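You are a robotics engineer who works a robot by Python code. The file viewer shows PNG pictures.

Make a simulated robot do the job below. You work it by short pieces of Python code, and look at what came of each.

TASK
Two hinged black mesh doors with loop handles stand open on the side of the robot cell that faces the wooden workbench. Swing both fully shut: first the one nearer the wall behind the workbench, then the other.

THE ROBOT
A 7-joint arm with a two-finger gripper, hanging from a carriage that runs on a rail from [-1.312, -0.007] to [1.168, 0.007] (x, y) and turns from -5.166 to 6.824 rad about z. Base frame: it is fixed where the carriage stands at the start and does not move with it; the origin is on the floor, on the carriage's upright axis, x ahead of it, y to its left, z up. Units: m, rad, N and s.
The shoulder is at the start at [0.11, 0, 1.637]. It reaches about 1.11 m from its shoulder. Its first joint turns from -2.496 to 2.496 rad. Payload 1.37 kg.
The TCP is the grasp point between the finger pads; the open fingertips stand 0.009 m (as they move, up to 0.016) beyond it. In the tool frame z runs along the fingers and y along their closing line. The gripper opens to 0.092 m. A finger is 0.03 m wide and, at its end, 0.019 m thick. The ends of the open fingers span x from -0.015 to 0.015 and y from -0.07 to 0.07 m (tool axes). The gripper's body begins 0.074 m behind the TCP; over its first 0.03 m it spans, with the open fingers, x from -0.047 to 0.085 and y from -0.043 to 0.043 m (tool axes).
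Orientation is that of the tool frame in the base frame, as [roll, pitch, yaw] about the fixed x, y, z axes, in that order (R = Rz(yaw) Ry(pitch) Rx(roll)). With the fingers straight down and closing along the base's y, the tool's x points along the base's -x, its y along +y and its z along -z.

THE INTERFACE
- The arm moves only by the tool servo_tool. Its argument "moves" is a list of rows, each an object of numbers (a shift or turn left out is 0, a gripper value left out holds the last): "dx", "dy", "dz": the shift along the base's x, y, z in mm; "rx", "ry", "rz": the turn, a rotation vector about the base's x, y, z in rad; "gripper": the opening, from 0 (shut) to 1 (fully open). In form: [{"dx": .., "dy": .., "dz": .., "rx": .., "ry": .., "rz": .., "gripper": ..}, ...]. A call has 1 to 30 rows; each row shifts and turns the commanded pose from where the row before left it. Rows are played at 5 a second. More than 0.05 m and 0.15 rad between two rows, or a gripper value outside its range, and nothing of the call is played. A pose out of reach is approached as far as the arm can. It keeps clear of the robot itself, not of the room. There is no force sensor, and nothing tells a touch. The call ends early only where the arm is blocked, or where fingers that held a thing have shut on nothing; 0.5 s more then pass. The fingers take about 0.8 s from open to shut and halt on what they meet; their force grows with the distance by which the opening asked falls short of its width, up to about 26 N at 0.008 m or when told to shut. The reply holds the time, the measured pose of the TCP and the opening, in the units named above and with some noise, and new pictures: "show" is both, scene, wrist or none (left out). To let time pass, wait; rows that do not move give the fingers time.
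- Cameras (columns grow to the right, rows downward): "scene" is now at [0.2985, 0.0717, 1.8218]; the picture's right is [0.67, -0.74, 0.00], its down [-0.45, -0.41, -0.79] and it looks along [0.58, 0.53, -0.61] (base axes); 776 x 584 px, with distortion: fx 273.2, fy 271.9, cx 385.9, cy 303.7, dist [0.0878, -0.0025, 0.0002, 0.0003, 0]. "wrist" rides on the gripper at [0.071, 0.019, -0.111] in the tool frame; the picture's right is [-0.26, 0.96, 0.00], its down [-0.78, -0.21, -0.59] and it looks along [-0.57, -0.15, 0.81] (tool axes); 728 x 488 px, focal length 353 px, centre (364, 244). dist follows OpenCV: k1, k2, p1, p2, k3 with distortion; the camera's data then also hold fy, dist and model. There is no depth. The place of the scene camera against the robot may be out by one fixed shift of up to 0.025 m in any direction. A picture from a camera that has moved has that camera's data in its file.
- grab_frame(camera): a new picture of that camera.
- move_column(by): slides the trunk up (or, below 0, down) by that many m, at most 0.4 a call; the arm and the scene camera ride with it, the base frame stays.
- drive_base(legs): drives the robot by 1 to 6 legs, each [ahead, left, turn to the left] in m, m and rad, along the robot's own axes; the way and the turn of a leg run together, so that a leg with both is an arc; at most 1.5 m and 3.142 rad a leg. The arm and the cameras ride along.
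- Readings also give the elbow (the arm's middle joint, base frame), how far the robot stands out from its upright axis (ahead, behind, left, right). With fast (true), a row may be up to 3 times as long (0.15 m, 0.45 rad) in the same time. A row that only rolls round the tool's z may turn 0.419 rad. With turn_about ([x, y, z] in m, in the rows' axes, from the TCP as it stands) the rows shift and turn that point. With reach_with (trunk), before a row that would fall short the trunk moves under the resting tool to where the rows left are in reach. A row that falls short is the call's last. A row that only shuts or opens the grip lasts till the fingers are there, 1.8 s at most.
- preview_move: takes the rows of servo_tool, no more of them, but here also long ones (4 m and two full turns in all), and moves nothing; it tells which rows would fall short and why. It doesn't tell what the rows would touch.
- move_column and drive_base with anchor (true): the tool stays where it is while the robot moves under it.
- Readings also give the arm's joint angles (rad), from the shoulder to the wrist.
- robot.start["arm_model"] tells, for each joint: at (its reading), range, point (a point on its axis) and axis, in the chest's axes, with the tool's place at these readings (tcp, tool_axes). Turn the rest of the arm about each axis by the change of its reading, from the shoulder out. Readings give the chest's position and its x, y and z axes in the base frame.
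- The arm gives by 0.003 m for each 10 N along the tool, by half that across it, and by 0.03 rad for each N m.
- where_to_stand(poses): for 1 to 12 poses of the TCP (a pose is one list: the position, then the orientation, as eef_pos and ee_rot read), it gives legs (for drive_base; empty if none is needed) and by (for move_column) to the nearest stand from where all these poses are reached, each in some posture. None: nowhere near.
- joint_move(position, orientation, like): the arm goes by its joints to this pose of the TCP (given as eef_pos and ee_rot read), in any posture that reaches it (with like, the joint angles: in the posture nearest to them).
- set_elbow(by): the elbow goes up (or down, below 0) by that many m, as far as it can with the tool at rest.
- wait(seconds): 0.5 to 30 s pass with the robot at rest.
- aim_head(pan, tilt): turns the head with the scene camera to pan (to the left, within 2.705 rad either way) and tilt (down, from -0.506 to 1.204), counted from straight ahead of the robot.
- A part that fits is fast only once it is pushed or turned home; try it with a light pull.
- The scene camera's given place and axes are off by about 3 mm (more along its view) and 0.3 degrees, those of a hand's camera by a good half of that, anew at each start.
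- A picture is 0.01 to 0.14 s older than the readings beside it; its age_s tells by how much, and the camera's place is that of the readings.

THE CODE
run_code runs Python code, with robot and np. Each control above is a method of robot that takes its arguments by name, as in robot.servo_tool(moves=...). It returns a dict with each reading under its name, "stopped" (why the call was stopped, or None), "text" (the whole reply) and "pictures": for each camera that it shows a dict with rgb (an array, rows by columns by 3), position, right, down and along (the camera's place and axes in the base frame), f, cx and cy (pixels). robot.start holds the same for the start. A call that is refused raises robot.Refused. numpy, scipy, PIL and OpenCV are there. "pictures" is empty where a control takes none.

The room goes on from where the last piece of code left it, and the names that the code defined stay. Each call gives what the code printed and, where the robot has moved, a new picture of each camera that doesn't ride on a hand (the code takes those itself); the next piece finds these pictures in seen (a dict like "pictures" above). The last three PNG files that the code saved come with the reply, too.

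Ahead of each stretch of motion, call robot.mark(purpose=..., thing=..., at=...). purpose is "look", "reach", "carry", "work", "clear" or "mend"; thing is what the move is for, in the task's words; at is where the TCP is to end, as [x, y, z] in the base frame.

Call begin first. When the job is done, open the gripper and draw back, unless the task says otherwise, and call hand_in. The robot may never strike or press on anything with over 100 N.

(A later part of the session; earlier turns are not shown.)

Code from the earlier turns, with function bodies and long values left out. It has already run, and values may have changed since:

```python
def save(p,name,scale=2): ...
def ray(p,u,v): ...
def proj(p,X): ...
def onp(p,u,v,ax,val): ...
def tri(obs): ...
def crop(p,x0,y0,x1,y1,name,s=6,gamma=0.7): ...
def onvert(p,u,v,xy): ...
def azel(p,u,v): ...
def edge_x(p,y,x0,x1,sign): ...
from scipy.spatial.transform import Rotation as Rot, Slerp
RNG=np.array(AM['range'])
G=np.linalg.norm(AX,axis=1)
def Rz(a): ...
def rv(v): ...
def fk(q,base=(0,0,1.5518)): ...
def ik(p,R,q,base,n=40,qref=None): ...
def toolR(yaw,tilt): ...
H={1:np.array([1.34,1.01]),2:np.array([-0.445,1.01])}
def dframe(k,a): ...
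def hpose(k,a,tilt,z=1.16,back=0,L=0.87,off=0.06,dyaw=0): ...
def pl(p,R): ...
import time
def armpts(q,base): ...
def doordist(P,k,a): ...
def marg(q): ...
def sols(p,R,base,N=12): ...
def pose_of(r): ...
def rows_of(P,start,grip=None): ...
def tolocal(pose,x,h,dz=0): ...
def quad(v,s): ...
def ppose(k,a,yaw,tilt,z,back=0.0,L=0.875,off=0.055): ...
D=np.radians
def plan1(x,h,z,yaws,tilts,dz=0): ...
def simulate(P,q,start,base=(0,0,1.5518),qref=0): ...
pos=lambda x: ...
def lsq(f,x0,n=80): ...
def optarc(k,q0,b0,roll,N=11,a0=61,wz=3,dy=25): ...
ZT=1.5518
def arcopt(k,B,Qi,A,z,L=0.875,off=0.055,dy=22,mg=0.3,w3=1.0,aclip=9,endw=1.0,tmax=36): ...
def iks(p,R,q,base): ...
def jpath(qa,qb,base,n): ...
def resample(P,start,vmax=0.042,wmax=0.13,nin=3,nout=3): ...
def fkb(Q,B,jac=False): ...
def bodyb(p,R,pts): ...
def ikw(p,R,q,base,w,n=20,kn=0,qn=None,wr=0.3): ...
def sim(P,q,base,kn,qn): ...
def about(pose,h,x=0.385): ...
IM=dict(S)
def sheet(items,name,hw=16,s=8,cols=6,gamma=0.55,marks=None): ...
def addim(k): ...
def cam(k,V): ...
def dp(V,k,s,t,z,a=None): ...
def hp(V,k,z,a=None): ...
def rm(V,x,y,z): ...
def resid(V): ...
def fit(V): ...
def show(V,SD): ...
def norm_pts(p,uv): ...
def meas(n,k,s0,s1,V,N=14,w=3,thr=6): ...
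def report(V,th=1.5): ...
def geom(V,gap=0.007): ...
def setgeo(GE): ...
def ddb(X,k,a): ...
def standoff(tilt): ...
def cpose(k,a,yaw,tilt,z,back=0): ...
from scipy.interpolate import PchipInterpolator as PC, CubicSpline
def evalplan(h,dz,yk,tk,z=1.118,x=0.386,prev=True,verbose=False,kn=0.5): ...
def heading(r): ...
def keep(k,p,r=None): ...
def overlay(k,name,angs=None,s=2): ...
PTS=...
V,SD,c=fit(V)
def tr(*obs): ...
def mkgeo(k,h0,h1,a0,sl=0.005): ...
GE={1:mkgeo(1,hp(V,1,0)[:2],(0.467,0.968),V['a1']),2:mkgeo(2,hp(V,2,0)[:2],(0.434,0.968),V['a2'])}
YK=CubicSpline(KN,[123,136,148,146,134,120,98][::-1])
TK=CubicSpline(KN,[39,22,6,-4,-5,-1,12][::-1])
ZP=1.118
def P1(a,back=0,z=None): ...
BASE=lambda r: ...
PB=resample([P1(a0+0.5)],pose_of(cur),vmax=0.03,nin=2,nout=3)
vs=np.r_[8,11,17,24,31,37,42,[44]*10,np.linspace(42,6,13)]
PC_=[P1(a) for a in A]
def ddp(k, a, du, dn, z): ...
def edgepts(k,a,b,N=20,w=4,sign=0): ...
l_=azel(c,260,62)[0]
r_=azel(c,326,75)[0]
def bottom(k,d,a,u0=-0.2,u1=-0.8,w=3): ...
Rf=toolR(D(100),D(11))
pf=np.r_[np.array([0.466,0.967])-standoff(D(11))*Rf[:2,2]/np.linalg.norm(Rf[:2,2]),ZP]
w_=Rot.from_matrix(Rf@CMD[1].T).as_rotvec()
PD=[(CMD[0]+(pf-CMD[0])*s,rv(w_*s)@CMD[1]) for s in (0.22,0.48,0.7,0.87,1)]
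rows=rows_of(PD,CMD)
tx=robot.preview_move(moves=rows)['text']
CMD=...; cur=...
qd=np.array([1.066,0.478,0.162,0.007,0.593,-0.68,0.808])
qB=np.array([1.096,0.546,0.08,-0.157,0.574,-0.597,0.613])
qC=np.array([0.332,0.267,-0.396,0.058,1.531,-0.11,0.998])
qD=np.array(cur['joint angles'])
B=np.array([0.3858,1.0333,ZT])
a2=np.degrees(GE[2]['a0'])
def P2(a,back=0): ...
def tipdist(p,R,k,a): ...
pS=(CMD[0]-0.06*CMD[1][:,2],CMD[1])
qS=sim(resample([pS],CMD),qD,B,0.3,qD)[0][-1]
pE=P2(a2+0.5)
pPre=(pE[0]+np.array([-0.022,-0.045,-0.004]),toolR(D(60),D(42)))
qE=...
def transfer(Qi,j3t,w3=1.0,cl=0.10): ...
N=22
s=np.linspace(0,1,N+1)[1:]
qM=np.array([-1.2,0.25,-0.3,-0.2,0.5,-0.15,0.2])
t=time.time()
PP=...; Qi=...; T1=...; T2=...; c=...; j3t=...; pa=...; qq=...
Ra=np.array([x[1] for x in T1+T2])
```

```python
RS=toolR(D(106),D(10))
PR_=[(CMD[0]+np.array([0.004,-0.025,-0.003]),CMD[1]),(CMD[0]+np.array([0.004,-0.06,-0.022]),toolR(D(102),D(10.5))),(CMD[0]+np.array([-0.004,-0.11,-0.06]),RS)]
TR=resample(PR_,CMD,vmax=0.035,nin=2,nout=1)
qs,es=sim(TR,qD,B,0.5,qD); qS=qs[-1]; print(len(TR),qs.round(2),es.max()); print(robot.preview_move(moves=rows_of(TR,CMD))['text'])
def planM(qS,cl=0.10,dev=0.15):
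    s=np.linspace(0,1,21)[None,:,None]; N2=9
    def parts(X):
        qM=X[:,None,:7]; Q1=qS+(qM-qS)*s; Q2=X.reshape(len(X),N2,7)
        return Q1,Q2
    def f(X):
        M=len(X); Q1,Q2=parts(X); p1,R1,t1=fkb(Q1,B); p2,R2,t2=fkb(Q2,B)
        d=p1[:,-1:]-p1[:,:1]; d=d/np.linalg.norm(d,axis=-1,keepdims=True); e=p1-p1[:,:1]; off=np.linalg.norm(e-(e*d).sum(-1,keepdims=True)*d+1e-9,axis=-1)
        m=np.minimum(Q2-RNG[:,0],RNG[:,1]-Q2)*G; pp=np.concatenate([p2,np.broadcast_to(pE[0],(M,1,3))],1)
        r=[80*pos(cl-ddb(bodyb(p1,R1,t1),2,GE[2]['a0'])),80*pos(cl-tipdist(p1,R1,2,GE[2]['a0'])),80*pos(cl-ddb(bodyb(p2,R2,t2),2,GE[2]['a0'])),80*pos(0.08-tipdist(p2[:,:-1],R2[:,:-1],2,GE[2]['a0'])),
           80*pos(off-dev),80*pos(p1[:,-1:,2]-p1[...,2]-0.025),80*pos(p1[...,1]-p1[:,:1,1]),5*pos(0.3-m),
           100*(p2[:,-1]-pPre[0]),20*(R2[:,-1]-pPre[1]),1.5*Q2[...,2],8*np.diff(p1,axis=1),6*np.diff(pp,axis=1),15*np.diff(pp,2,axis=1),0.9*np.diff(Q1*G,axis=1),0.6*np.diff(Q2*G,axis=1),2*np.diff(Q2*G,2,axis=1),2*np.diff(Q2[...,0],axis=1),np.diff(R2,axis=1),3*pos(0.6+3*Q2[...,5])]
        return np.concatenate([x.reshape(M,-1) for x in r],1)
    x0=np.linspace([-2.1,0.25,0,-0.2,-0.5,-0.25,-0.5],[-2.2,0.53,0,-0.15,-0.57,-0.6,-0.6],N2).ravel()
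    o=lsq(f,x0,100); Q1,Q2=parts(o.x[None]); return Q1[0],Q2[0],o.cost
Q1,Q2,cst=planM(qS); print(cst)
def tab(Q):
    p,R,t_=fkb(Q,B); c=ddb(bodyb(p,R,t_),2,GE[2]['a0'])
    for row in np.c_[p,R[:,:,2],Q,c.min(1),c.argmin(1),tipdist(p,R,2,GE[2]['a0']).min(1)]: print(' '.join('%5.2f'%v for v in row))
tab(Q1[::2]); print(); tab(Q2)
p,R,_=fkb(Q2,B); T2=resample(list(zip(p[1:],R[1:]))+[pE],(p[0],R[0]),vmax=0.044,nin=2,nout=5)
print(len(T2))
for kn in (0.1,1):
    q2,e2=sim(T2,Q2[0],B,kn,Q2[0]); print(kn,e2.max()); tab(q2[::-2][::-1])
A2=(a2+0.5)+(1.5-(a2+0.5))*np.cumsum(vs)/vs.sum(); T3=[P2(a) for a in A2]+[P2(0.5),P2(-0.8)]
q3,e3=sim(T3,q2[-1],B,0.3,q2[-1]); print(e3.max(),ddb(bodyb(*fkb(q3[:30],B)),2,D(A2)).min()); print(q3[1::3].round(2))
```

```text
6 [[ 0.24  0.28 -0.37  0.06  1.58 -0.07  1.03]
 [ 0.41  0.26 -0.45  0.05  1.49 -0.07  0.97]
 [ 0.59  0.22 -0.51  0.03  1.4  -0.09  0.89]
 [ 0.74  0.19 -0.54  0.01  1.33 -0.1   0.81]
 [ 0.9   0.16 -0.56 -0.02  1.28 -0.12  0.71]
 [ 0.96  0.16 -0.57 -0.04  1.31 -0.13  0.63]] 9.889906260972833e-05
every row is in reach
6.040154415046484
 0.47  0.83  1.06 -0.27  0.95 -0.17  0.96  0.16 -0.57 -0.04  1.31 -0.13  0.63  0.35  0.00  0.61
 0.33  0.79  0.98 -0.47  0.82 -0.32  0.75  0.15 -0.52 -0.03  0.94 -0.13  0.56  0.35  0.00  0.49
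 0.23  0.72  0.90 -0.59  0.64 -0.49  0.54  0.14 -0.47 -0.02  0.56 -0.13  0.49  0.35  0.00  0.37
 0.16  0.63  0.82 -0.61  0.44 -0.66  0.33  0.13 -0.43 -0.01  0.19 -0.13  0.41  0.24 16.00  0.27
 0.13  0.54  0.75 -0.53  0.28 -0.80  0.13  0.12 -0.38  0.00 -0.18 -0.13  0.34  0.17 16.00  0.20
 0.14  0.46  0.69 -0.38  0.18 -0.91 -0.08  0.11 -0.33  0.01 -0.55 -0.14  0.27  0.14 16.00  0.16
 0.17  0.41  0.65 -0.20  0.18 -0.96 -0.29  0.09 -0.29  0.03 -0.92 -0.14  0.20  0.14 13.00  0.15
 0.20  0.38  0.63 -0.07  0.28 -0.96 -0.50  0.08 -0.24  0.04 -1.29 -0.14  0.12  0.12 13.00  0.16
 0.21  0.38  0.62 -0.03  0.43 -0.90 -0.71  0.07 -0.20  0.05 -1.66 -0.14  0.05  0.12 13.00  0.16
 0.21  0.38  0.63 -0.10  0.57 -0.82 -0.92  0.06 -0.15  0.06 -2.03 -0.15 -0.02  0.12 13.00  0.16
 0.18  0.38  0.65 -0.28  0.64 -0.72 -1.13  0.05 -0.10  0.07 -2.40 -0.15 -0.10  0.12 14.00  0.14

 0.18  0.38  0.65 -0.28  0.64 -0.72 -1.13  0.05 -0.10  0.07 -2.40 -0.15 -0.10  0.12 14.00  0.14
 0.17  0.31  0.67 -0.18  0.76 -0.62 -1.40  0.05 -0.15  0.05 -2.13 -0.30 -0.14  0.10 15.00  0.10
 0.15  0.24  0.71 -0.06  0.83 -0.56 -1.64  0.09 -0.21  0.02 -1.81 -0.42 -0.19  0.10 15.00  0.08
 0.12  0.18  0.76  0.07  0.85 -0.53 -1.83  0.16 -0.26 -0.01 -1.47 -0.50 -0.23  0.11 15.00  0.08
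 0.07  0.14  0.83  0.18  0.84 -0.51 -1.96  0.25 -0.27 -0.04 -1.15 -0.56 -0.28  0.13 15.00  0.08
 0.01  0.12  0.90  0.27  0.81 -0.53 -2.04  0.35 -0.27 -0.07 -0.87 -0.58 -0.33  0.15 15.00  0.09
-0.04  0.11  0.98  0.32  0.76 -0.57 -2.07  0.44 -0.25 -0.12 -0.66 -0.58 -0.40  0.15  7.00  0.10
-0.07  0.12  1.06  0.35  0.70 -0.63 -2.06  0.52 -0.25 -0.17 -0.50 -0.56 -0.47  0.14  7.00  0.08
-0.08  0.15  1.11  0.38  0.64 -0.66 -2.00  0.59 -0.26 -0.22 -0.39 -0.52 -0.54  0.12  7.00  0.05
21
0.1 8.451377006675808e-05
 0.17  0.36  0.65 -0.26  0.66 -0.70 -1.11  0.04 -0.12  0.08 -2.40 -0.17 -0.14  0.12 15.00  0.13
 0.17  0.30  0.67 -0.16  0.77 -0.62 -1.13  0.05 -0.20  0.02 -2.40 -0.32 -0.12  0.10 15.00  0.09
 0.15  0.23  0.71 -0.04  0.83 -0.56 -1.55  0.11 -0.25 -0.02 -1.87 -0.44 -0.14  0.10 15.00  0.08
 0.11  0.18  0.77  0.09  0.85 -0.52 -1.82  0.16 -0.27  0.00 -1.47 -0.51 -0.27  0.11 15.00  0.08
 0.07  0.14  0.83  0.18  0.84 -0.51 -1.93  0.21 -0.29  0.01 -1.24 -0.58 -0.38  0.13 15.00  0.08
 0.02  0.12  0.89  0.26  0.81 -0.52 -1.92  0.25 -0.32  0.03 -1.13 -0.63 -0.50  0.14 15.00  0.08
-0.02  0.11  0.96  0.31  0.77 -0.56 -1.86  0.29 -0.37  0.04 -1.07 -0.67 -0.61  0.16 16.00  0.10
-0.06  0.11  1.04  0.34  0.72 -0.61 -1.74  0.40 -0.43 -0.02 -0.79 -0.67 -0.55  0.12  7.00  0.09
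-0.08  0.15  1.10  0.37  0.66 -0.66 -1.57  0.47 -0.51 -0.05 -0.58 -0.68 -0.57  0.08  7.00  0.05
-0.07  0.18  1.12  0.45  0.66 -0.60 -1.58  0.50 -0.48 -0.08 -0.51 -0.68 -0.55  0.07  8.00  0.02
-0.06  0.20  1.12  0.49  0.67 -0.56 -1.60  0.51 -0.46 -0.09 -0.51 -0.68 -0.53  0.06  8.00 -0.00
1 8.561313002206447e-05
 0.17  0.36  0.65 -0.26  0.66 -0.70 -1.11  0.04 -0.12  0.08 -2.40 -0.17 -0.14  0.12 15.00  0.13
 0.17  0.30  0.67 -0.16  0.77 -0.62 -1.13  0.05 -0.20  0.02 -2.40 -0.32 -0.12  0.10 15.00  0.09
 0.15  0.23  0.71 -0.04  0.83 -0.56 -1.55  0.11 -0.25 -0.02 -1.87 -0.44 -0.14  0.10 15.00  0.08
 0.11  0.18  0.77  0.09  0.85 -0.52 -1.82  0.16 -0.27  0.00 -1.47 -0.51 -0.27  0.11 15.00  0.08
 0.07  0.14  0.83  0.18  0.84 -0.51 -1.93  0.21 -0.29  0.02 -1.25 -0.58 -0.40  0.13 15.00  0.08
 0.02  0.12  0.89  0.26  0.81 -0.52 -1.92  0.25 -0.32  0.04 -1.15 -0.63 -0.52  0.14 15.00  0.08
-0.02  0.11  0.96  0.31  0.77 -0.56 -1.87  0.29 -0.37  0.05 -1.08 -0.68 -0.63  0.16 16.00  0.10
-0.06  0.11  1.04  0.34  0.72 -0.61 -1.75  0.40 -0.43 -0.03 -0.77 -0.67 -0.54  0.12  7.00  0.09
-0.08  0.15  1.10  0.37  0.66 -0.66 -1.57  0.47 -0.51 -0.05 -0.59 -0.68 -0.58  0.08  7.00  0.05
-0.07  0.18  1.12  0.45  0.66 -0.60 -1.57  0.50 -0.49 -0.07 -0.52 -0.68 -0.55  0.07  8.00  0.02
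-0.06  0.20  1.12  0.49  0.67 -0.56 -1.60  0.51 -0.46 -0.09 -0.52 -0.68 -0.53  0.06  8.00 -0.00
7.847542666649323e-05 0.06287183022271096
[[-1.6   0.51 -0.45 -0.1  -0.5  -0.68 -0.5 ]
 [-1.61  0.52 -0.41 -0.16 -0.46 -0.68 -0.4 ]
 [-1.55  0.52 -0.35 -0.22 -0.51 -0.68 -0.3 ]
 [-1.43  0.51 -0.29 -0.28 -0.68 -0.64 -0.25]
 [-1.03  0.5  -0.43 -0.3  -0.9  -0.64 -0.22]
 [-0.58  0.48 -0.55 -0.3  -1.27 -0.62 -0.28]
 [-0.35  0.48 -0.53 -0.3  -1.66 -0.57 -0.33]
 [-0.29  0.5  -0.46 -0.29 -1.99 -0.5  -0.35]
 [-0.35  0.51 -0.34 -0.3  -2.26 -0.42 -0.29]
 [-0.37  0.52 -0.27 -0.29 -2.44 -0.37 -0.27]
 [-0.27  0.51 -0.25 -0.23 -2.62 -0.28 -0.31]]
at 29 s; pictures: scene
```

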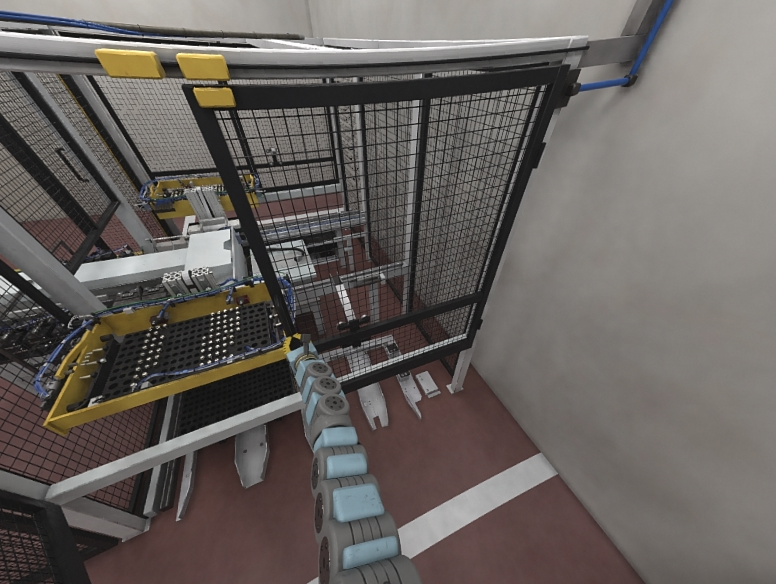

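```python
def plan3(qfix=None,cl=0.09,dev=0.14,x0=None):
    s=np.linspace(0,1,15)[None,:,None]; N0=8; N2=8
    def parts(X):
        M=len(X); Qa=np.concatenate([np.broadcast_to(qD,(M,1,7)),X[:,:7*N0].reshape(M,N0,7)],1); Qc=X[:,7*N0:].reshape(M,N2,7)
        st=Qa[:,-1:] if qfix is None else qfix
        return Qa,st+(Qc[:,:1]-st)*s,Qc
    def f(X):
        M=len(X); Qa,Q1,Q2=parts(X); p0,R0,t0=fkb(Qa,B); p1,R1,t1=fkb(Q1,B); p2,R2,t2=fkb(Q2,B)
        d=p1[:,-1:]-p1[:,:1]; d=d/np.linalg.norm(d,axis=-1,keepdims=True); e=p1-p1[:,:1]; off=np.linalg.norm(e-(e*d).sum(-1,keepdims=True)*d+1e-9,axis=-1)
        m=np.minimum(Q2-RNG[:,0],RNG[:,1]-Q2)*G; ma=np.minimum(Qa-RNG[:,0],RNG[:,1]-Qa)*G; pp=np.concatenate([p2,np.broadcast_to(pE[0],(M,1,3))],1)
        a_=GE[2]['a0']
        r=[80*pos(cl-ddb(bodyb(p1,R1,t1),2,a_)),80*pos(cl-tipdist(p1,R1,2,a_)),80*pos(cl+.02-ddb(bodyb(p2,R2,t2),2,a_)),80*pos(0.08-tipdist(p2[:,:-1],R2[:,:-1],2,a_)),
           80*pos(off-dev),80*pos(np.minimum(p1[:,-1:,2],p1[:,:1,2])-p1[...,2]-0.025),6*pos(0.25-m),6*pos(0.25-ma),
           100*(p2[:,-1]-pPre[0]),20*(R2[:,-1]-pPre[1]),8*np.diff(p1,axis=1),6*np.diff(pp,axis=1),15*np.diff(pp,2,axis=1),0.5*np.diff(Q1*G,axis=1),0.6*np.diff(Q2*G,axis=1),2*np.diff(Q2*G,2,axis=1),
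           10*np.diff(Q2[...,0],axis=1),10*np.diff(Q2[...,2],axis=1),4*np.diff(Q2[...,4],axis=1),np.diff(R2,axis=1),1.3*np.diff(R1,axis=1),3*pos(0.6+3*Q2[...,5]),
           6*np.diff(p0,axis=1),15*np.diff(p0,2,axis=1),0.6*np.diff(Qa*G,axis=1),2*np.diff(Qa*G,2,axis=1),6*np.diff(Qa[...,0],axis=1),np.diff(R0,axis=1),30*pos(p0[:,1,1]-0.89)]
        return np.concatenate([x.reshape(M,-1) for x in r],1)
    if x0 is None: x0=np.r_[np.linspace(qD,[0.2,0.28,-0.2,-0.22,0.8,-0.25,0.3],N0+1)[1:].ravel(),np.linspace([-2.1,0.25,0,-0.2,-0.5,-0.25,-0.5],[-2.2,0.53,0,-0.15,-0.57,-0.6,-0.6],N2).ravel()]
    o=lsq(f,x0,100); Qa,Q1,Q2=parts(o.x[None]); return Qa[0],Q1[0],Q2[0],o.cost,o.x
Qa,Q1,Q2,cst,xx=plan3(); print(cst); tab(Qa);print();tab(Q1[::2]);print();tab(Q2)
p,R,_=fkb(Qa,B); T1=resample(list(zip(p[1:],R[1:])),CMD,vmax=0.046,nin=3,nout=1)
print(len(T1),robot.preview_move(moves=rows_of(T1,CMD))['text'])
q1,e1=sim(T1,qD,B,0.3,qD); print(e1.max()); tab(q1[::-2][::-1])
p,R,_=fkb(Q2,B); T2=resample(list(zip(p[1:],R[1:]))+[pE],(p[0],R[0]),vmax=0.044,nin=2,nout=5)
q2,e2=sim(T2,Q2[0],B,0.3,Q2[0]); print(len(T2),e2.max()); tab(q2[::-2][::-1])
```

```text
4.723244844260913
 0.47  0.94  1.12 -0.18  0.97 -0.18  0.16  0.29 -0.33  0.07  1.62 -0.08  1.04  0.35  0.00  0.66
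 0.44  0.89  1.08 -0.27  0.96 -0.09  0.16  0.20 -0.31  0.13  1.49 -0.15  0.90  0.35  0.00  0.62
 0.42  0.82  1.05 -0.35  0.94 -0.05  0.16  0.13 -0.28  0.19  1.37 -0.22  0.76  0.35  0.00  0.57
 0.39  0.76  1.01 -0.43  0.90 -0.04  0.15  0.06 -0.26  0.24  1.27 -0.28  0.63  0.32  7.00  0.51
 0.36  0.69  0.99 -0.50  0.86 -0.07  0.15  0.00 -0.25  0.29  1.17 -0.34  0.50  0.29  8.00  0.46
 0.33  0.61  0.96 -0.56  0.82 -0.13  0.14 -0.06 -0.23  0.34  1.09 -0.39  0.36  0.27  8.00  0.40
 0.31  0.54  0.93 -0.61  0.76 -0.22  0.14 -0.11 -0.21  0.39  1.01 -0.43  0.21  0.26  8.00  0.34
 0.28  0.46  0.91 -0.65  0.69 -0.32  0.14 -0.17 -0.20  0.44  0.92 -0.47  0.05  0.26  8.00  0.29
 0.26  0.38  0.89 -0.68  0.59 -0.43  0.13 -0.22 -0.18  0.48  0.82 -0.50 -0.11  0.22 16.00  0.23

 0.26  0.38  0.89 -0.68  0.59 -0.43  0.13 -0.22 -0.18  0.48  0.82 -0.50 -0.11  0.22 16.00  0.23
 0.21  0.33  0.85 -0.76  0.33 -0.56 -0.16 -0.20 -0.19  0.47  0.64 -0.49 -0.08  0.19 16.00  0.17
 0.18  0.28  0.82 -0.73  0.09 -0.68 -0.45 -0.18 -0.20  0.46  0.46 -0.49 -0.05  0.17 15.00  0.12
 0.16  0.23  0.80 -0.61 -0.10 -0.78 -0.74 -0.15 -0.21  0.46  0.29 -0.48 -0.02  0.13 15.00  0.10
 0.14  0.19  0.78 -0.46 -0.19 -0.87 -1.03 -0.13 -0.22  0.45  0.11 -0.47  0.01  0.11 15.00  0.09
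 0.13  0.15  0.77 -0.30 -0.20 -0.93 -1.32 -0.11 -0.23  0.44 -0.07 -0.46  0.04  0.09 15.00  0.09
 0.11  0.11  0.77 -0.20 -0.13 -0.97 -1.61 -0.09 -0.24  0.44 -0.25 -0.46  0.07  0.09 13.00  0.11
 0.09  0.06  0.78 -0.16 -0.02 -0.99 -1.89 -0.06 -0.25  0.43 -0.43 -0.45  0.10  0.13 13.00  0.15

 0.09  0.06  0.78 -0.16 -0.02 -0.99 -1.89 -0.06 -0.25  0.43 -0.43 -0.45  0.10  0.13 13.00  0.15
 0.03  0.04  0.80  0.03 -0.03 -1.00 -1.89  0.05 -0.24  0.35 -0.46 -0.53  0.05  0.11 13.00  0.14
-0.03  0.04  0.84  0.19  0.04 -0.98 -1.89  0.15 -0.24  0.26 -0.47 -0.58 -0.01  0.13 11.00  0.15
-0.07  0.04  0.89  0.30  0.17 -0.94 -1.90  0.26 -0.25  0.16 -0.46 -0.60 -0.07  0.13  9.00  0.17
-0.09  0.06  0.95  0.35  0.32 -0.88 -1.90  0.36 -0.26  0.05 -0.44 -0.60 -0.16  0.12  8.00  0.16
-0.10  0.08  1.01  0.37  0.46 -0.81 -1.91  0.45 -0.28 -0.04 -0.42 -0.59 -0.26  0.11  7.00  0.13
-0.09  0.11  1.07  0.37  0.58 -0.73 -1.92  0.52 -0.30 -0.13 -0.39 -0.57 -0.39  0.11  7.00  0.09
-0.08  0.15  1.11  0.38  0.64 -0.67 -1.92  0.59 -0.31 -0.21 -0.36 -0.54 -0.54  0.11  7.00  0.05
17 every row is in reach
5.986097640620141e-05
 0.47  0.93  1.11 -0.18  0.97 -0.18  0.16  0.28 -0.33  0.07  1.60 -0.08  1.02  0.35  0.00  0.66
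 0.45  0.89  1.09 -0.25  0.96 -0.11  0.18  0.22 -0.32  0.11  1.50 -0.14  0.91  0.35  0.00  0.62
 0.42  0.83  1.05 -0.35  0.94 -0.05  0.14  0.13 -0.28  0.19  1.38 -0.22  0.77  0.35  0.00  0.57
 0.39  0.75  1.01 -0.43  0.90 -0.04  0.03  0.07 -0.21  0.25  1.38 -0.27  0.65  0.32  7.00  0.51
 0.36  0.68  0.98 -0.51  0.86 -0.08 -0.05  0.01 -0.15  0.31  1.38 -0.31  0.52  0.31  8.00  0.45
 0.33  0.60  0.95 -0.57  0.81 -0.15 -0.13 -0.04 -0.10  0.35  1.36 -0.33  0.40  0.31  8.00  0.39
 0.30  0.52  0.93 -0.62  0.74 -0.24 -0.21 -0.10 -0.06  0.40  1.33 -0.33  0.30  0.30 16.00  0.33
 0.28  0.44  0.90 -0.66  0.66 -0.35 -0.31 -0.15 -0.02  0.44  1.28 -0.32  0.22  0.25 16.00  0.27
 0.26  0.38  0.89 -0.68  0.59 -0.43 -0.41 -0.19 -0.00  0.46  1.21 -0.31  0.20  0.22 16.00  0.23
19 5.598332277977921e-05
 0.09  0.05  0.78 -0.14 -0.03 -0.99 -1.90 -0.05 -0.25  0.42 -0.43 -0.47  0.10  0.13 13.00  0.15
 0.04  0.04  0.80  0.01 -0.03 -1.00 -1.91  0.03 -0.23  0.37 -0.44 -0.53  0.06  0.11 13.00  0.14
-0.01  0.04  0.83  0.15  0.02 -0.99 -1.93  0.13 -0.22  0.29 -0.43 -0.58  0.01  0.13 12.00  0.15
-0.05  0.04  0.87  0.26  0.12 -0.96 -1.94  0.22 -0.22  0.21 -0.44 -0.61 -0.06  0.14 10.00  0.16
-0.08  0.05  0.92  0.33  0.25 -0.91 -1.95  0.30 -0.23  0.13 -0.46 -0.62 -0.16  0.13  9.00  0.17
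-0.09  0.07  0.98  0.37  0.39 -0.84 -1.91  0.36 -0.28  0.07 -0.52 -0.64 -0.28  0.12  8.00  0.14
-0.10  0.10  1.05  0.38  0.53 -0.76 -1.78  0.43 -0.37 -0.01 -0.54 -0.65 -0.39  0.10  7.00  0.11
-0.08  0.14  1.10  0.38  0.63 -0.68 -1.65  0.52 -0.47 -0.09 -0.43 -0.63 -0.51  0.08  7.00  0.06
-0.07  0.18  1.12  0.45  0.66 -0.60 -1.67  0.53 -0.44 -0.12 -0.43 -0.64 -0.52  0.08  7.00  0.02
-0.06  0.20  1.12  0.49  0.67 -0.56 -1.70  0.54 -0.41 -0.13 -0.45 -0.64 -0.51  0.07  7.00 -0.00
at 29 s; pictures: scene
```

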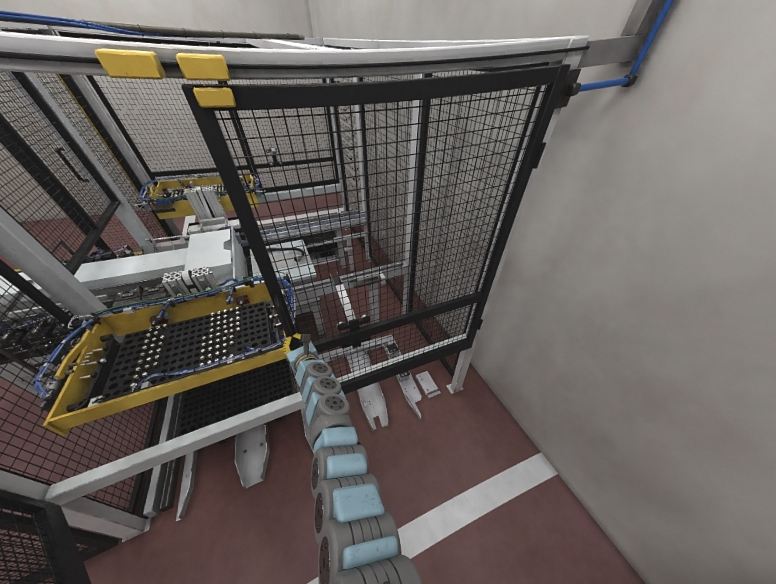

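```python
p,R,_=fkb(Qa,B)
wp=[(CMD[0]+np.array([0.001,-0.018,-0.002]),CMD[1]),(p[1]+np.array([0.012,0,0.014]),R[1]),(p[2]+np.array([0.005,0,0.007]),R[2])]+list(zip(p[3:],R[3:]))
T1=resample(wp,CMD,vmax=0.047,nin=3,nout=1); rows=rows_of(T1,CMD)
tx=robot.preview_move(moves=rows)['text']; print(len(rows),tx)
bd=bodyb(*fkb(np.r_[Qa,Q1,Q2],B)); print(bd.reshape(-1,3).min(0),bd.reshape(-1,3).max(0))
if tx.startswith('every'):
    robot.mark(purpose='clear',thing='the door nearer the wall',at=[float(v) for v in T1[-1][0]])
    cur=robot.servo_tool(moves=rows,show='both'); print(cur['text']); CMD=T1[-1]
    print('err',pose_of(cur)[0]-CMD[0],Rot.from_matrix(pose_of(cur)[1]@CMD[1].T).as_rotvec())
    keep('W7',cur['pictures']['wrist']); overlay('W7','w7.png'); keep('h',cur['pictures']['scene'],cur)
    print(bottom('h',1,D(.5),u0=-0.02))
```

```text
17 every row is in reach
[-0.1774 -0.0341  0.8743] [0.5275 0.8395 1.6368]
time: 32.5
eef_pos: [0.2585, 0.3847, 0.8895]
ee_rot: [2.028, -0.201, -2.385]
width: 0.0
joint angles: [-0.007, -0.209, -0.141, 0.475, 0.925, -0.452, -0.023]
elbow: [0.3393, 0.0422, 1.0829]
joints allow a turn about the tool's z of: [4.887, -6.283]
trunk travel left (down, up): [-0.468, 0.113]
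robot x, y, heading: [0.3857, 0.0005, 1.034]
stands out: [0.332, 0.14, 0.327, 0.1]
chest position: [0.3842, 0.0015, 1.5506]
chest axes: [[0.5121, 0.8589, 0.0001], [-0.8589, 0.5121, 0.0001], [0.0, -0.0002, 1.0]]
head pan, tilt: [0.15, 0.75]
err [-0.0007  0.      0.0009] [ 0.     -0.0018  0.0011]
(array([1.0065, 0.0063]), np.int64(34))
at 32 s; pictures: scene, w7.png
```

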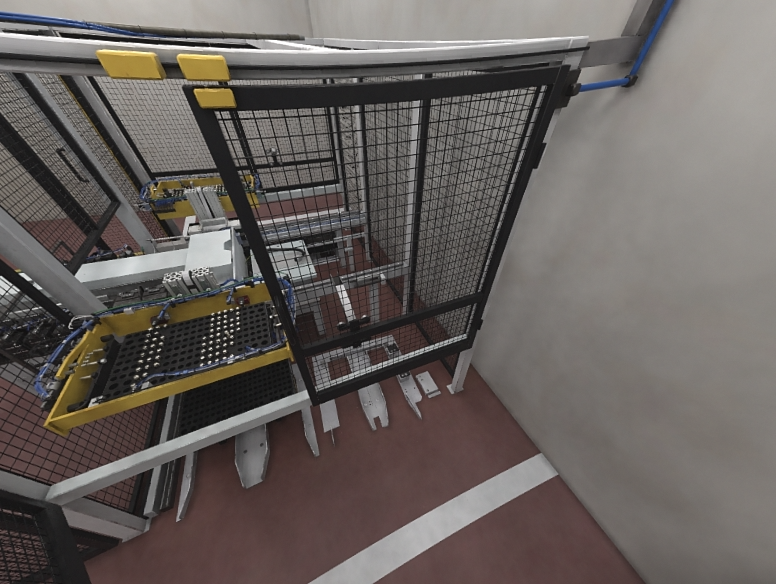

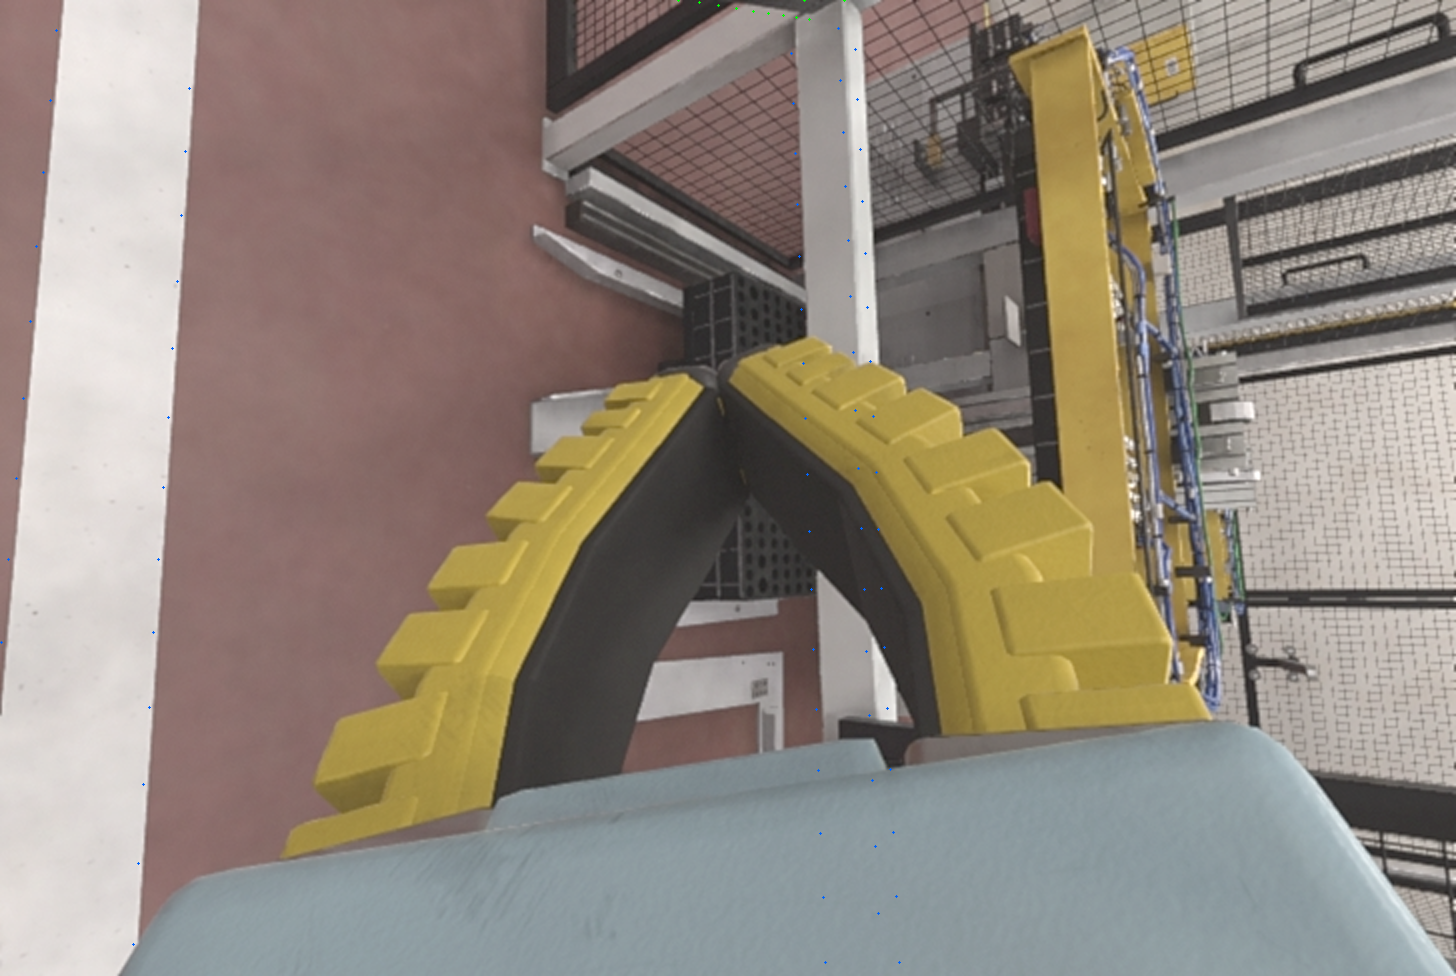

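```python
qN=np.array(cur['joint angles'])
def plan2(q0,x0,cl=0.11):
    s=np.linspace(0,1,15)[None,:,None]; N2=8
    def parts(X):
        Qc=X.reshape(len(X),N2,7); return q0+(Qc[:,:1]-q0)*s,Qc
    def f(X):
        M=len(X); Q1,Q2=parts(X); p1,R1,t1=fkb(Q1,B); p2,R2,t2=fkb(Q2,B); a_=GE[2]['a0']
        m=np.minimum(Q2-RNG[:,0],RNG[:,1]-Q2)*G; pp=np.concatenate([p2,np.broadcast_to(pE[0],(M,1,3))],1)
        r=[80*pos(cl-ddb(bodyb(p1,R1,t1),2,a_)),80*pos(cl-tipdist(p1,R1,2,a_)),80*pos(cl+.01-ddb(bodyb(p2,R2,t2),2,a_)),80*pos(0.08-tipdist(p2[:,:-1],R2[:,:-1],2,a_)),
           80*pos(np.minimum(p1[:,-1:,2],p1[:,:1,2])-p1[...,2]-0.02),6*pos(0.25-m),100*(p2[:,-1]-pPre[0]),20*(R2[:,-1]-pPre[1]),8*np.diff(p1,axis=1),6*np.diff(pp,axis=1),15*np.diff(pp,2,axis=1),0.5*np.diff(Q1*G,axis=1),0.6*np.diff(Q2*G,axis=1),2*np.diff(Q2*G,2,axis=1),
           10*np.diff(Q2[...,0],axis=1),10*np.diff(Q2[...,2],axis=1),1.2*Q2[...,2],4*np.diff(Q2[...,4],axis=1),np.diff(R2,axis=1),1.3*np.diff(R1,axis=1)]
        return np.concatenate([x.reshape(M,-1) for x in r],1)
    o=lsq(f,x0.ravel(),100); Q1,Q2=parts(o.x[None]); return Q1[0],Q2[0]
Q1,Q2=plan2(qN,Q2); tab(Q1[::2]);print();tab(Q2)
p,R,_=fkb(Q2,B); T2=resample(list(zip(p[1:],R[1:]))+[pE],(p[0],R[0]),vmax=0.044,nin=2,nout=5)
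q2,e2=sim(T2,Q2[0],B,0.5,Q2[0]); print(len(T2),e2.max()); tab(q2[::-2][::-1])
q3,e3=sim(T3,q2[-1],B,0.3,q2[-1]); print(e3.max(),ddb(bodyb(*fkb(q3[:30],B)),2,D(A2)).min()); print(q3[1::3].round(2))
```

```text
0.26  0.39  0.89 -0.68  0.59 -0.43 -0.01 -0.21 -0.14  0.47  0.93 -0.45 -0.02  0.22 16.00  0.23
 0.21  0.33  0.85 -0.75  0.31 -0.58 -0.31 -0.19 -0.14  0.47  0.74 -0.45  0.03  0.19 16.00  0.17
 0.18  0.27  0.81 -0.70  0.06 -0.72 -0.62 -0.17 -0.14  0.47  0.55 -0.45  0.08  0.17 15.00  0.12
 0.17  0.22  0.79 -0.55 -0.10 -0.83 -0.92 -0.15 -0.13  0.46  0.36 -0.45  0.13  0.14 15.00  0.11
 0.17  0.18  0.77 -0.38 -0.15 -0.91 -1.23 -0.13 -0.13  0.46  0.18 -0.45  0.19  0.12 15.00  0.11
 0.16  0.15  0.76 -0.24 -0.10 -0.96 -1.54 -0.11 -0.13  0.45 -0.01 -0.44  0.24  0.11 15.00  0.11
 0.13  0.12  0.76 -0.18  0.01 -0.98 -1.84 -0.09 -0.13  0.45 -0.20 -0.44  0.29  0.11 13.00  0.11
 0.10  0.08  0.78 -0.22  0.14 -0.96 -2.15 -0.07 -0.12  0.44 -0.39 -0.44  0.34  0.14 15.00  0.14

 0.10  0.08  0.78 -0.22  0.14 -0.96 -2.15 -0.07 -0.12  0.44 -0.39 -0.44  0.34  0.14 15.00  0.14
 0.03  0.08  0.80 -0.03  0.19 -0.98 -2.15  0.04 -0.12  0.37 -0.42 -0.53  0.22  0.12 15.00  0.12
-0.02  0.07  0.83  0.14  0.25 -0.96 -2.15  0.15 -0.11  0.28 -0.44 -0.58  0.09  0.13 15.00  0.13
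-0.06  0.08  0.88  0.27  0.34 -0.90 -2.15  0.25 -0.11  0.17 -0.45 -0.60 -0.03  0.15  9.00  0.14
-0.09  0.09  0.94  0.35  0.43 -0.83 -2.15  0.35 -0.12  0.06 -0.45 -0.60 -0.15  0.14  8.00  0.14
-0.10  0.10  1.01  0.39  0.52 -0.76 -2.15  0.45 -0.12 -0.04 -0.45 -0.59 -0.28  0.14  7.00  0.12
-0.10  0.12  1.07  0.40  0.59 -0.70 -2.15  0.53 -0.13 -0.14 -0.46 -0.56 -0.41  0.13  7.00  0.08
-0.08  0.15  1.11  0.38  0.64 -0.66 -2.15  0.60 -0.14 -0.24 -0.47 -0.50 -0.55  0.13 16.00  0.05
18 8.467622750746491e-05
 0.07  0.08  0.79 -0.13  0.16 -0.98 -2.17 -0.02 -0.11  0.42 -0.38 -0.49  0.30  0.13 15.00  0.12
 0.01  0.08  0.81  0.04  0.21 -0.98 -2.20  0.08 -0.08  0.34 -0.36 -0.56  0.19  0.12 15.00  0.12
-0.04  0.07  0.85  0.19  0.28 -0.94 -2.22  0.18 -0.06  0.25 -0.36 -0.60  0.05  0.14 15.00  0.13
-0.07  0.08  0.90  0.30  0.37 -0.88 -2.21  0.28 -0.07  0.15 -0.41 -0.61 -0.10  0.15  9.00  0.15
-0.09  0.09  0.97  0.37  0.47 -0.80 -2.15  0.36 -0.12  0.07 -0.49 -0.63 -0.26  0.14  8.00  0.13
-0.10  0.11  1.04  0.40  0.56 -0.73 -1.88  0.40 -0.30  0.03 -0.63 -0.68 -0.44  0.12  8.00  0.10
-0.08  0.15  1.10  0.38  0.63 -0.67 -1.72  0.53 -0.42 -0.11 -0.42 -0.62 -0.50  0.09  7.00  0.06
-0.07  0.18  1.12  0.45  0.66 -0.60 -1.86  0.57 -0.32 -0.19 -0.40 -0.58 -0.52  0.09  7.00  0.02
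-0.06  0.20  1.12  0.49  0.67 -0.56 -1.95  0.57 -0.24 -0.20 -0.46 -0.57 -0.51  0.09 16.00 -0.00
9.947444204934588e-05 0.09056033875586342
[[-1.95  0.57 -0.24 -0.21 -0.46 -0.58 -0.48]
 [-1.92  0.56 -0.21 -0.23 -0.5  -0.61 -0.4 ]
 [-1.84  0.53 -0.15 -0.26 -0.59 -0.63 -0.32]
 [-1.64  0.52 -0.14 -0.3  -0.76 -0.61 -0.24]
 [-1.03  0.5  -0.42 -0.3  -0.9  -0.64 -0.22]
 [-0.58  0.48 -0.55 -0.3  -1.27 -0.63 -0.28]
 [-0.35  0.48 -0.53 -0.3  -1.67 -0.57 -0.33]
 [-0.3   0.5  -0.45 -0.3  -1.99 -0.5  -0.34]
 [-0.32  0.51 -0.35 -0.29 -2.25 -0.42 -0.31]
 [-0.45  0.52 -0.21 -0.3  -2.49 -0.38 -0.23]
 [-0.39  0.52 -0.17 -0.25 -2.69 -0.29 -0.24]]
at 32 s; pictures: none, as the robot has not moved
```

```python
pM,RM=p[0],R[0]
robot.mark(purpose='reach',thing='loop handle of the other door',at=[float(v) for v in pM])
try:
    cur=robot.joint_move(position=[float(v) for v in pM],orientation=[float(v) for v in Rot.from_matrix(RM).as_euler('xyz')],like=[float(v) for v in Q2[0]])
    print(cur['text']); CMD=(pM,RM)
    keep('W8',robot.grab_frame(camera='wrist')['pictures']['wrist']); overlay('W8','w8.png')
    print(robot.preview_move(moves=rows_of(T2,CMD))['text'])
    print(robot.preview_move(moves=rows_of(T2[1::2]+T3[1::2],CMD))['text'])
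except robot.Refused as e: print('refused',e)
```

```text
time: 39.5
eef_pos: [0.1044, 0.0832, 0.78]
ee_rot: [-3.077, 0.255, -0.324]
width: 0.0
joint angles: [-2.114, -0.073, -0.15, 0.442, -0.426, -0.436, 0.3]
elbow: [0.3804, 0.0298, 1.0721]
trunk travel left (down, up): [-0.468, 0.113]
robot x, y, heading: [0.3857, 0.0004, 1.034]
stands out: [0.332, 0.14, 0.309, 0.148]
chest position: [0.3851, 0.0027, 1.5501]
chest axes: [[0.5121, 0.8589, 0.0], [-0.8589, 0.5121, 0.0], [0.0, 0.0, 1.0]]
head pan, tilt: [0.15, 0.75]
every row is in reach
every row is in reach
at 40 s; pictures: scene, w8.png
```

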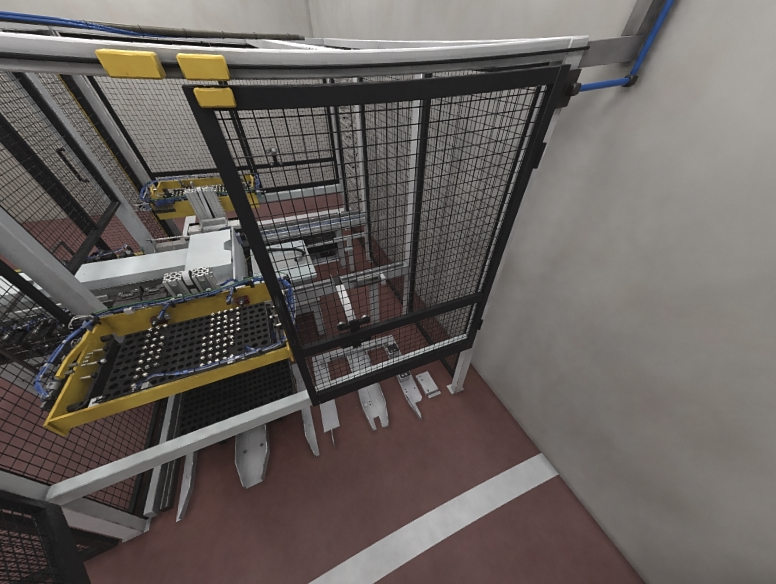

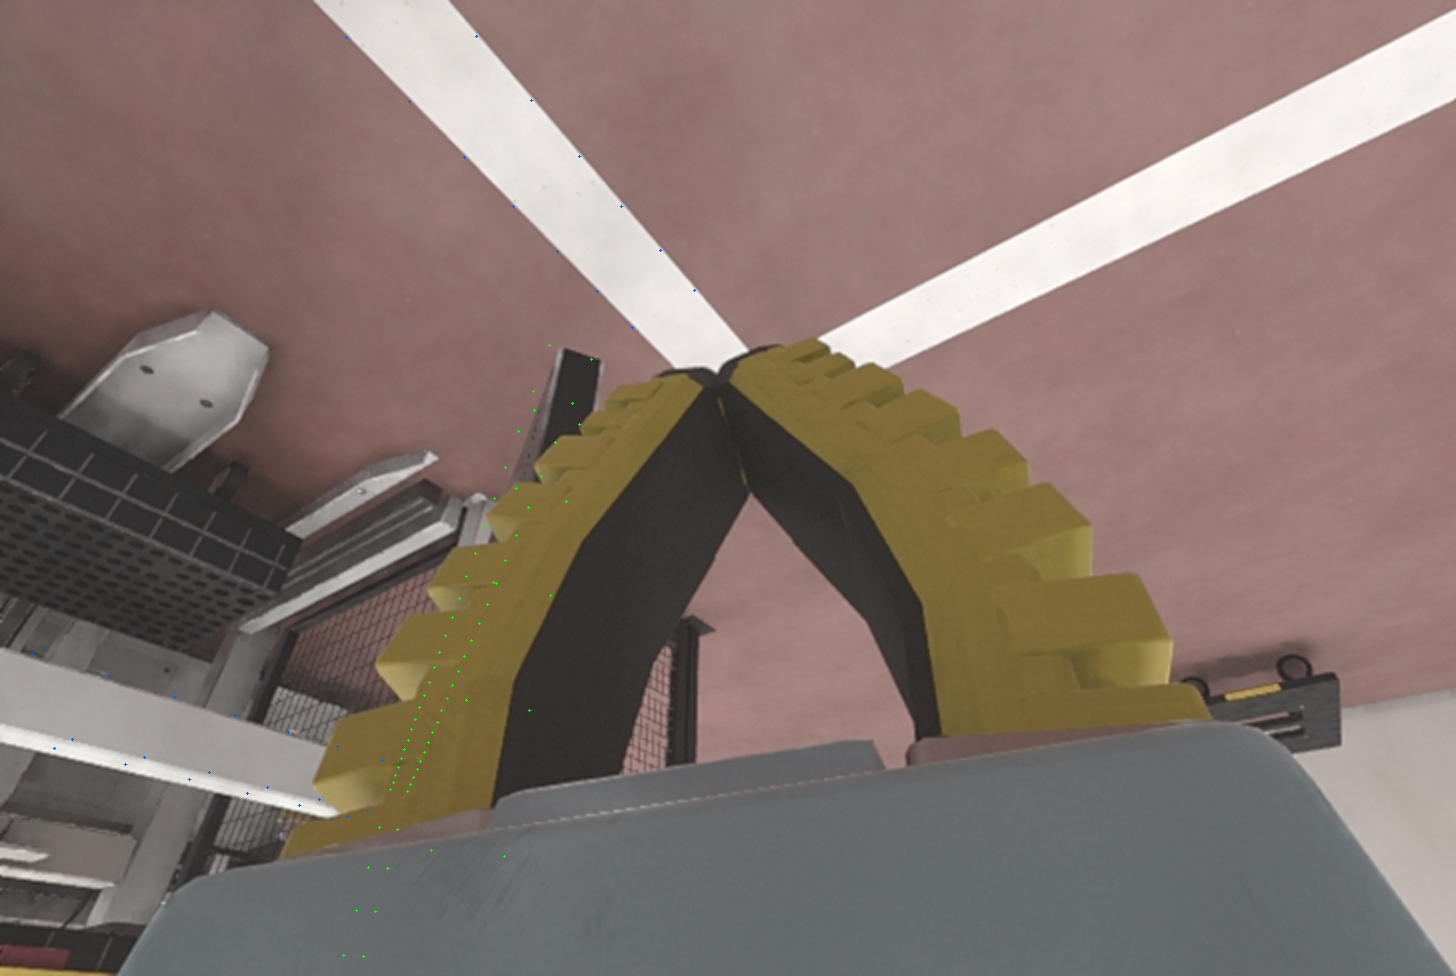

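```python
keep('i',seen['scene'],cur)
Vs=dict(V); Vs.update(yc=1.029,sz0=0.535,sz1=0.606)
for a in [('w1','W7',.08,.36),('w2','W7',.1,.3),('sfb','W7',.03,.28),('sbt','W7',.03,.28),('sfb','W7',.42,.48),('w1','W8',0,.25),('w2','W8',0,.2),('sfb','W8',.03,.25),('sbt','W8',.03,.25),('d2ib','W4',.03,.7),('d2ov','W4',.02,.2),('w1','W4',.02,.35),('w2','W4',.02,.35),('d2ib','i',.72,.97)]: meas(*a,Vs,w=4)
PTS+=[(lambda V:dp(V,2,1,0,V['zb']),[('W8',279.3,173.3)],1.2),(lambda V:dp(V,2,1,1,V['zb']),[('W8',302,180)],1.2)]
V,SD,c=fit(Vs); print(); show(V,SD); print(c); report(V); print(hp(V,2,0),GE[2]['h0'],hp(V,1,0))
sheet([('W8',279.3,173.3),('W8',302,180),('e',85,570),('h',85,570),('i',85,570)],'c1.png')
for k in 'ehi':
    print(k,[onp(cam(k,V),edge_x(IM[k],y,int(60+(y-506)*.4-5),int(60+(y-506)*.4+6),1),y,2,V['zb'])[:2] for y in (570,580)])
```

```text
w1 W7 14 -1.82 | w2 W7 11 -2.6 | sfb W7 11 -0.57 | sbt W7 12 -0.87 | sfb W7 14 -0.59 | w1 W8 14 1.05 | w2 W8 14 1.19 | sfb W8 12 2.54 | sbt W8 12 1.94 | d2ib W4 11 -0.44 | d2ov W4 14 -0.05 | w1 W4 13 -0.47 | w2 W4 11 -0.24 | d2ib i 7 2.43 | 
srx=0.0040(0.7)  sry=-0.0046(1.3)  srz=0.0059(0.9)  sx=-0.0016(1.1)  sy=-0.0033(1.1)  sz=0.0099(4.4)  scx=0.0013(1.0)  scy=0.0005(2.8)  scz=-0.0017(2.4)  wrx=0.0010(1.0)  wry=0.0020(1.1)  wrz=0.0001(1.3)  wx=-0.0004(1.3)  wy=-0.0003(1.1)  wz=0.0018(1.8)  x1=1.3220(3.9)  y1=1.0148(4.6)  a1=1.0563(2.2)  x2=-0.4189(2.9)  y2=1.0104(2.8)  a2=1.0410(1.9)  W=0.8994(5.5)  dW=-0.0115(6.2)  T=0.0229(0.5)  zb=0.5672(1.6)  zt=1.7529(2.8)  hs=0.0130(0.9)  dhs=0.0009(1.4)  ho=0.0443(1.0)  hl=1.0850(2.4)  ht=1.2631(3.1)  wy1=0.5283(1.0)  wy2=0.4119(1.0)  sl=0.0067(1.4)  wx1=-0.5912(2.9)  wx2=-0.4731(2.4)  yc=1.0338(1.4)  sw=0.0470(1.0)  sz0=0.5303(1.7)  sz1=0.6027(1.8)  xw=1.6300(1000.0)  px1=1.3597(3.2)  px2=-0.4384(3.0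)
63.448647720791996
7 b 379.5 270 [-2.2  0.5]
9 W2 60.5 114 [-2.2 -0. ]
19 d 198.5 377.6 [ 1.7 -0.6]
28 b 562 566.5 [-2.1  0.4]
29 e 560.2 65.4 [-0.4  1.9]
38 W8 302 180 [-2.4  0.4]
d1ot e -1.2
[-0.0353  0.2222  0.    ] [-0.0338  0.2235] [0.9443 0.2101 0.    ]
e [array([-0.2771,  0.7703]), array([-0.2589,  0.7389])]
h [array([-0.274 ,  0.7703]), array([-0.2559,  0.7389])]
i [array([-0.2762,  0.7691]), array([-0.2581,  0.7378])]
at 40 s; pictures: c1.png
```

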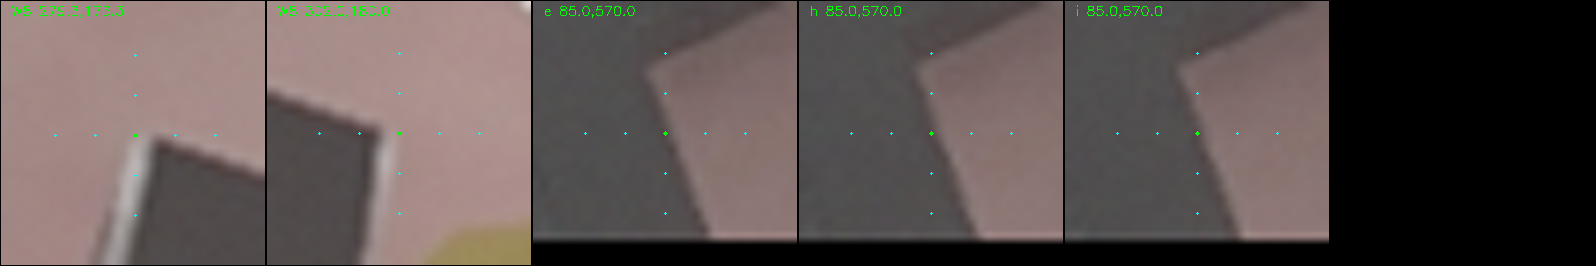

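```python
GE[2]=mkgeo(2,hp(V,2,0)[:2],(0.432,0.959),V['a2'],sl=0.007); setgeo(GE); a2=np.degrees(GE[2]['a0']); print(GE[2])
pE=P2(a2+0.6)
p,R,_=fkb(Q2,B); T2=resample(list(zip(p[1:],R[1:]))+[pE],CMD,vmax=0.044,nin=2,nout=5)
rows=rows_of(T2,CMD); tx=robot.preview_move(moves=rows)['text']; print(len(rows),tx)
if tx.startswith('every'):
    robot.mark(purpose='reach',thing='loop handle of the other door',at=[float(v) for v in T2[-1][0]])
    cur=robot.servo_tool(moves=rows,show='wrist'); print(cur['text']); CMD=T2[-1]
    print('err',pose_of(cur)[0]-CMD[0],Rot.from_matrix(pose_of(cur)[1]@CMD[1].T).as_rotvec())
    keep('W9',cur['pictures']['wrist']); overlay('W9','w9.png')
    tab(np.array([cur['joint angles']]))
```

```text
{'piv': array([-0.4391,  0.995 ]), 'h0': array([-0.0353,  0.2222]), 'h1': array([0.432, 0.959]), 'L': np.float64(0.8708460099021497), 'off': np.float64(0.0420483784952834), 'a0': np.float64(1.0409808987429672), 'a1': -0.007}
18 every row is in reach
time: 43.6
eef_pos: [-0.0595, 0.1968, 1.1182]
ee_rot: [3.141, -0.966, 0.941]
width: 0.0
joint angles: [-1.915, 0.571, -0.269, -0.195, -0.443, -0.579, -0.511]
elbow: [-0.036, 0.0398, 1.4426]
joints allow a turn about the tool's z of: [3.491, -2.443]
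trunk travel left (down, up): [-0.468, 0.113]
robot x, y, heading: [0.3857, 0.0005, 1.034]
stands out: [0.332, 0.335, 0.562, 0.1]
chest position: [0.385, 0.0026, 1.5502]
chest axes: [[0.5121, 0.8589, 0.0], [-0.8589, 0.5121, 0.0], [0.0, 0.0, 1.0]]
head pan, tilt: [0.15, 0.75]
err [0.0005 0.0015 0.0002] [-0.0013  0.0005 -0.0002]
-0.06  0.20  1.12  0.48  0.66 -0.57 -1.92  0.57 -0.27 -0.20 -0.44 -0.58 -0.51  0.09  7.00 -0.00
at 44 s; pictures: scene, w9.png
```

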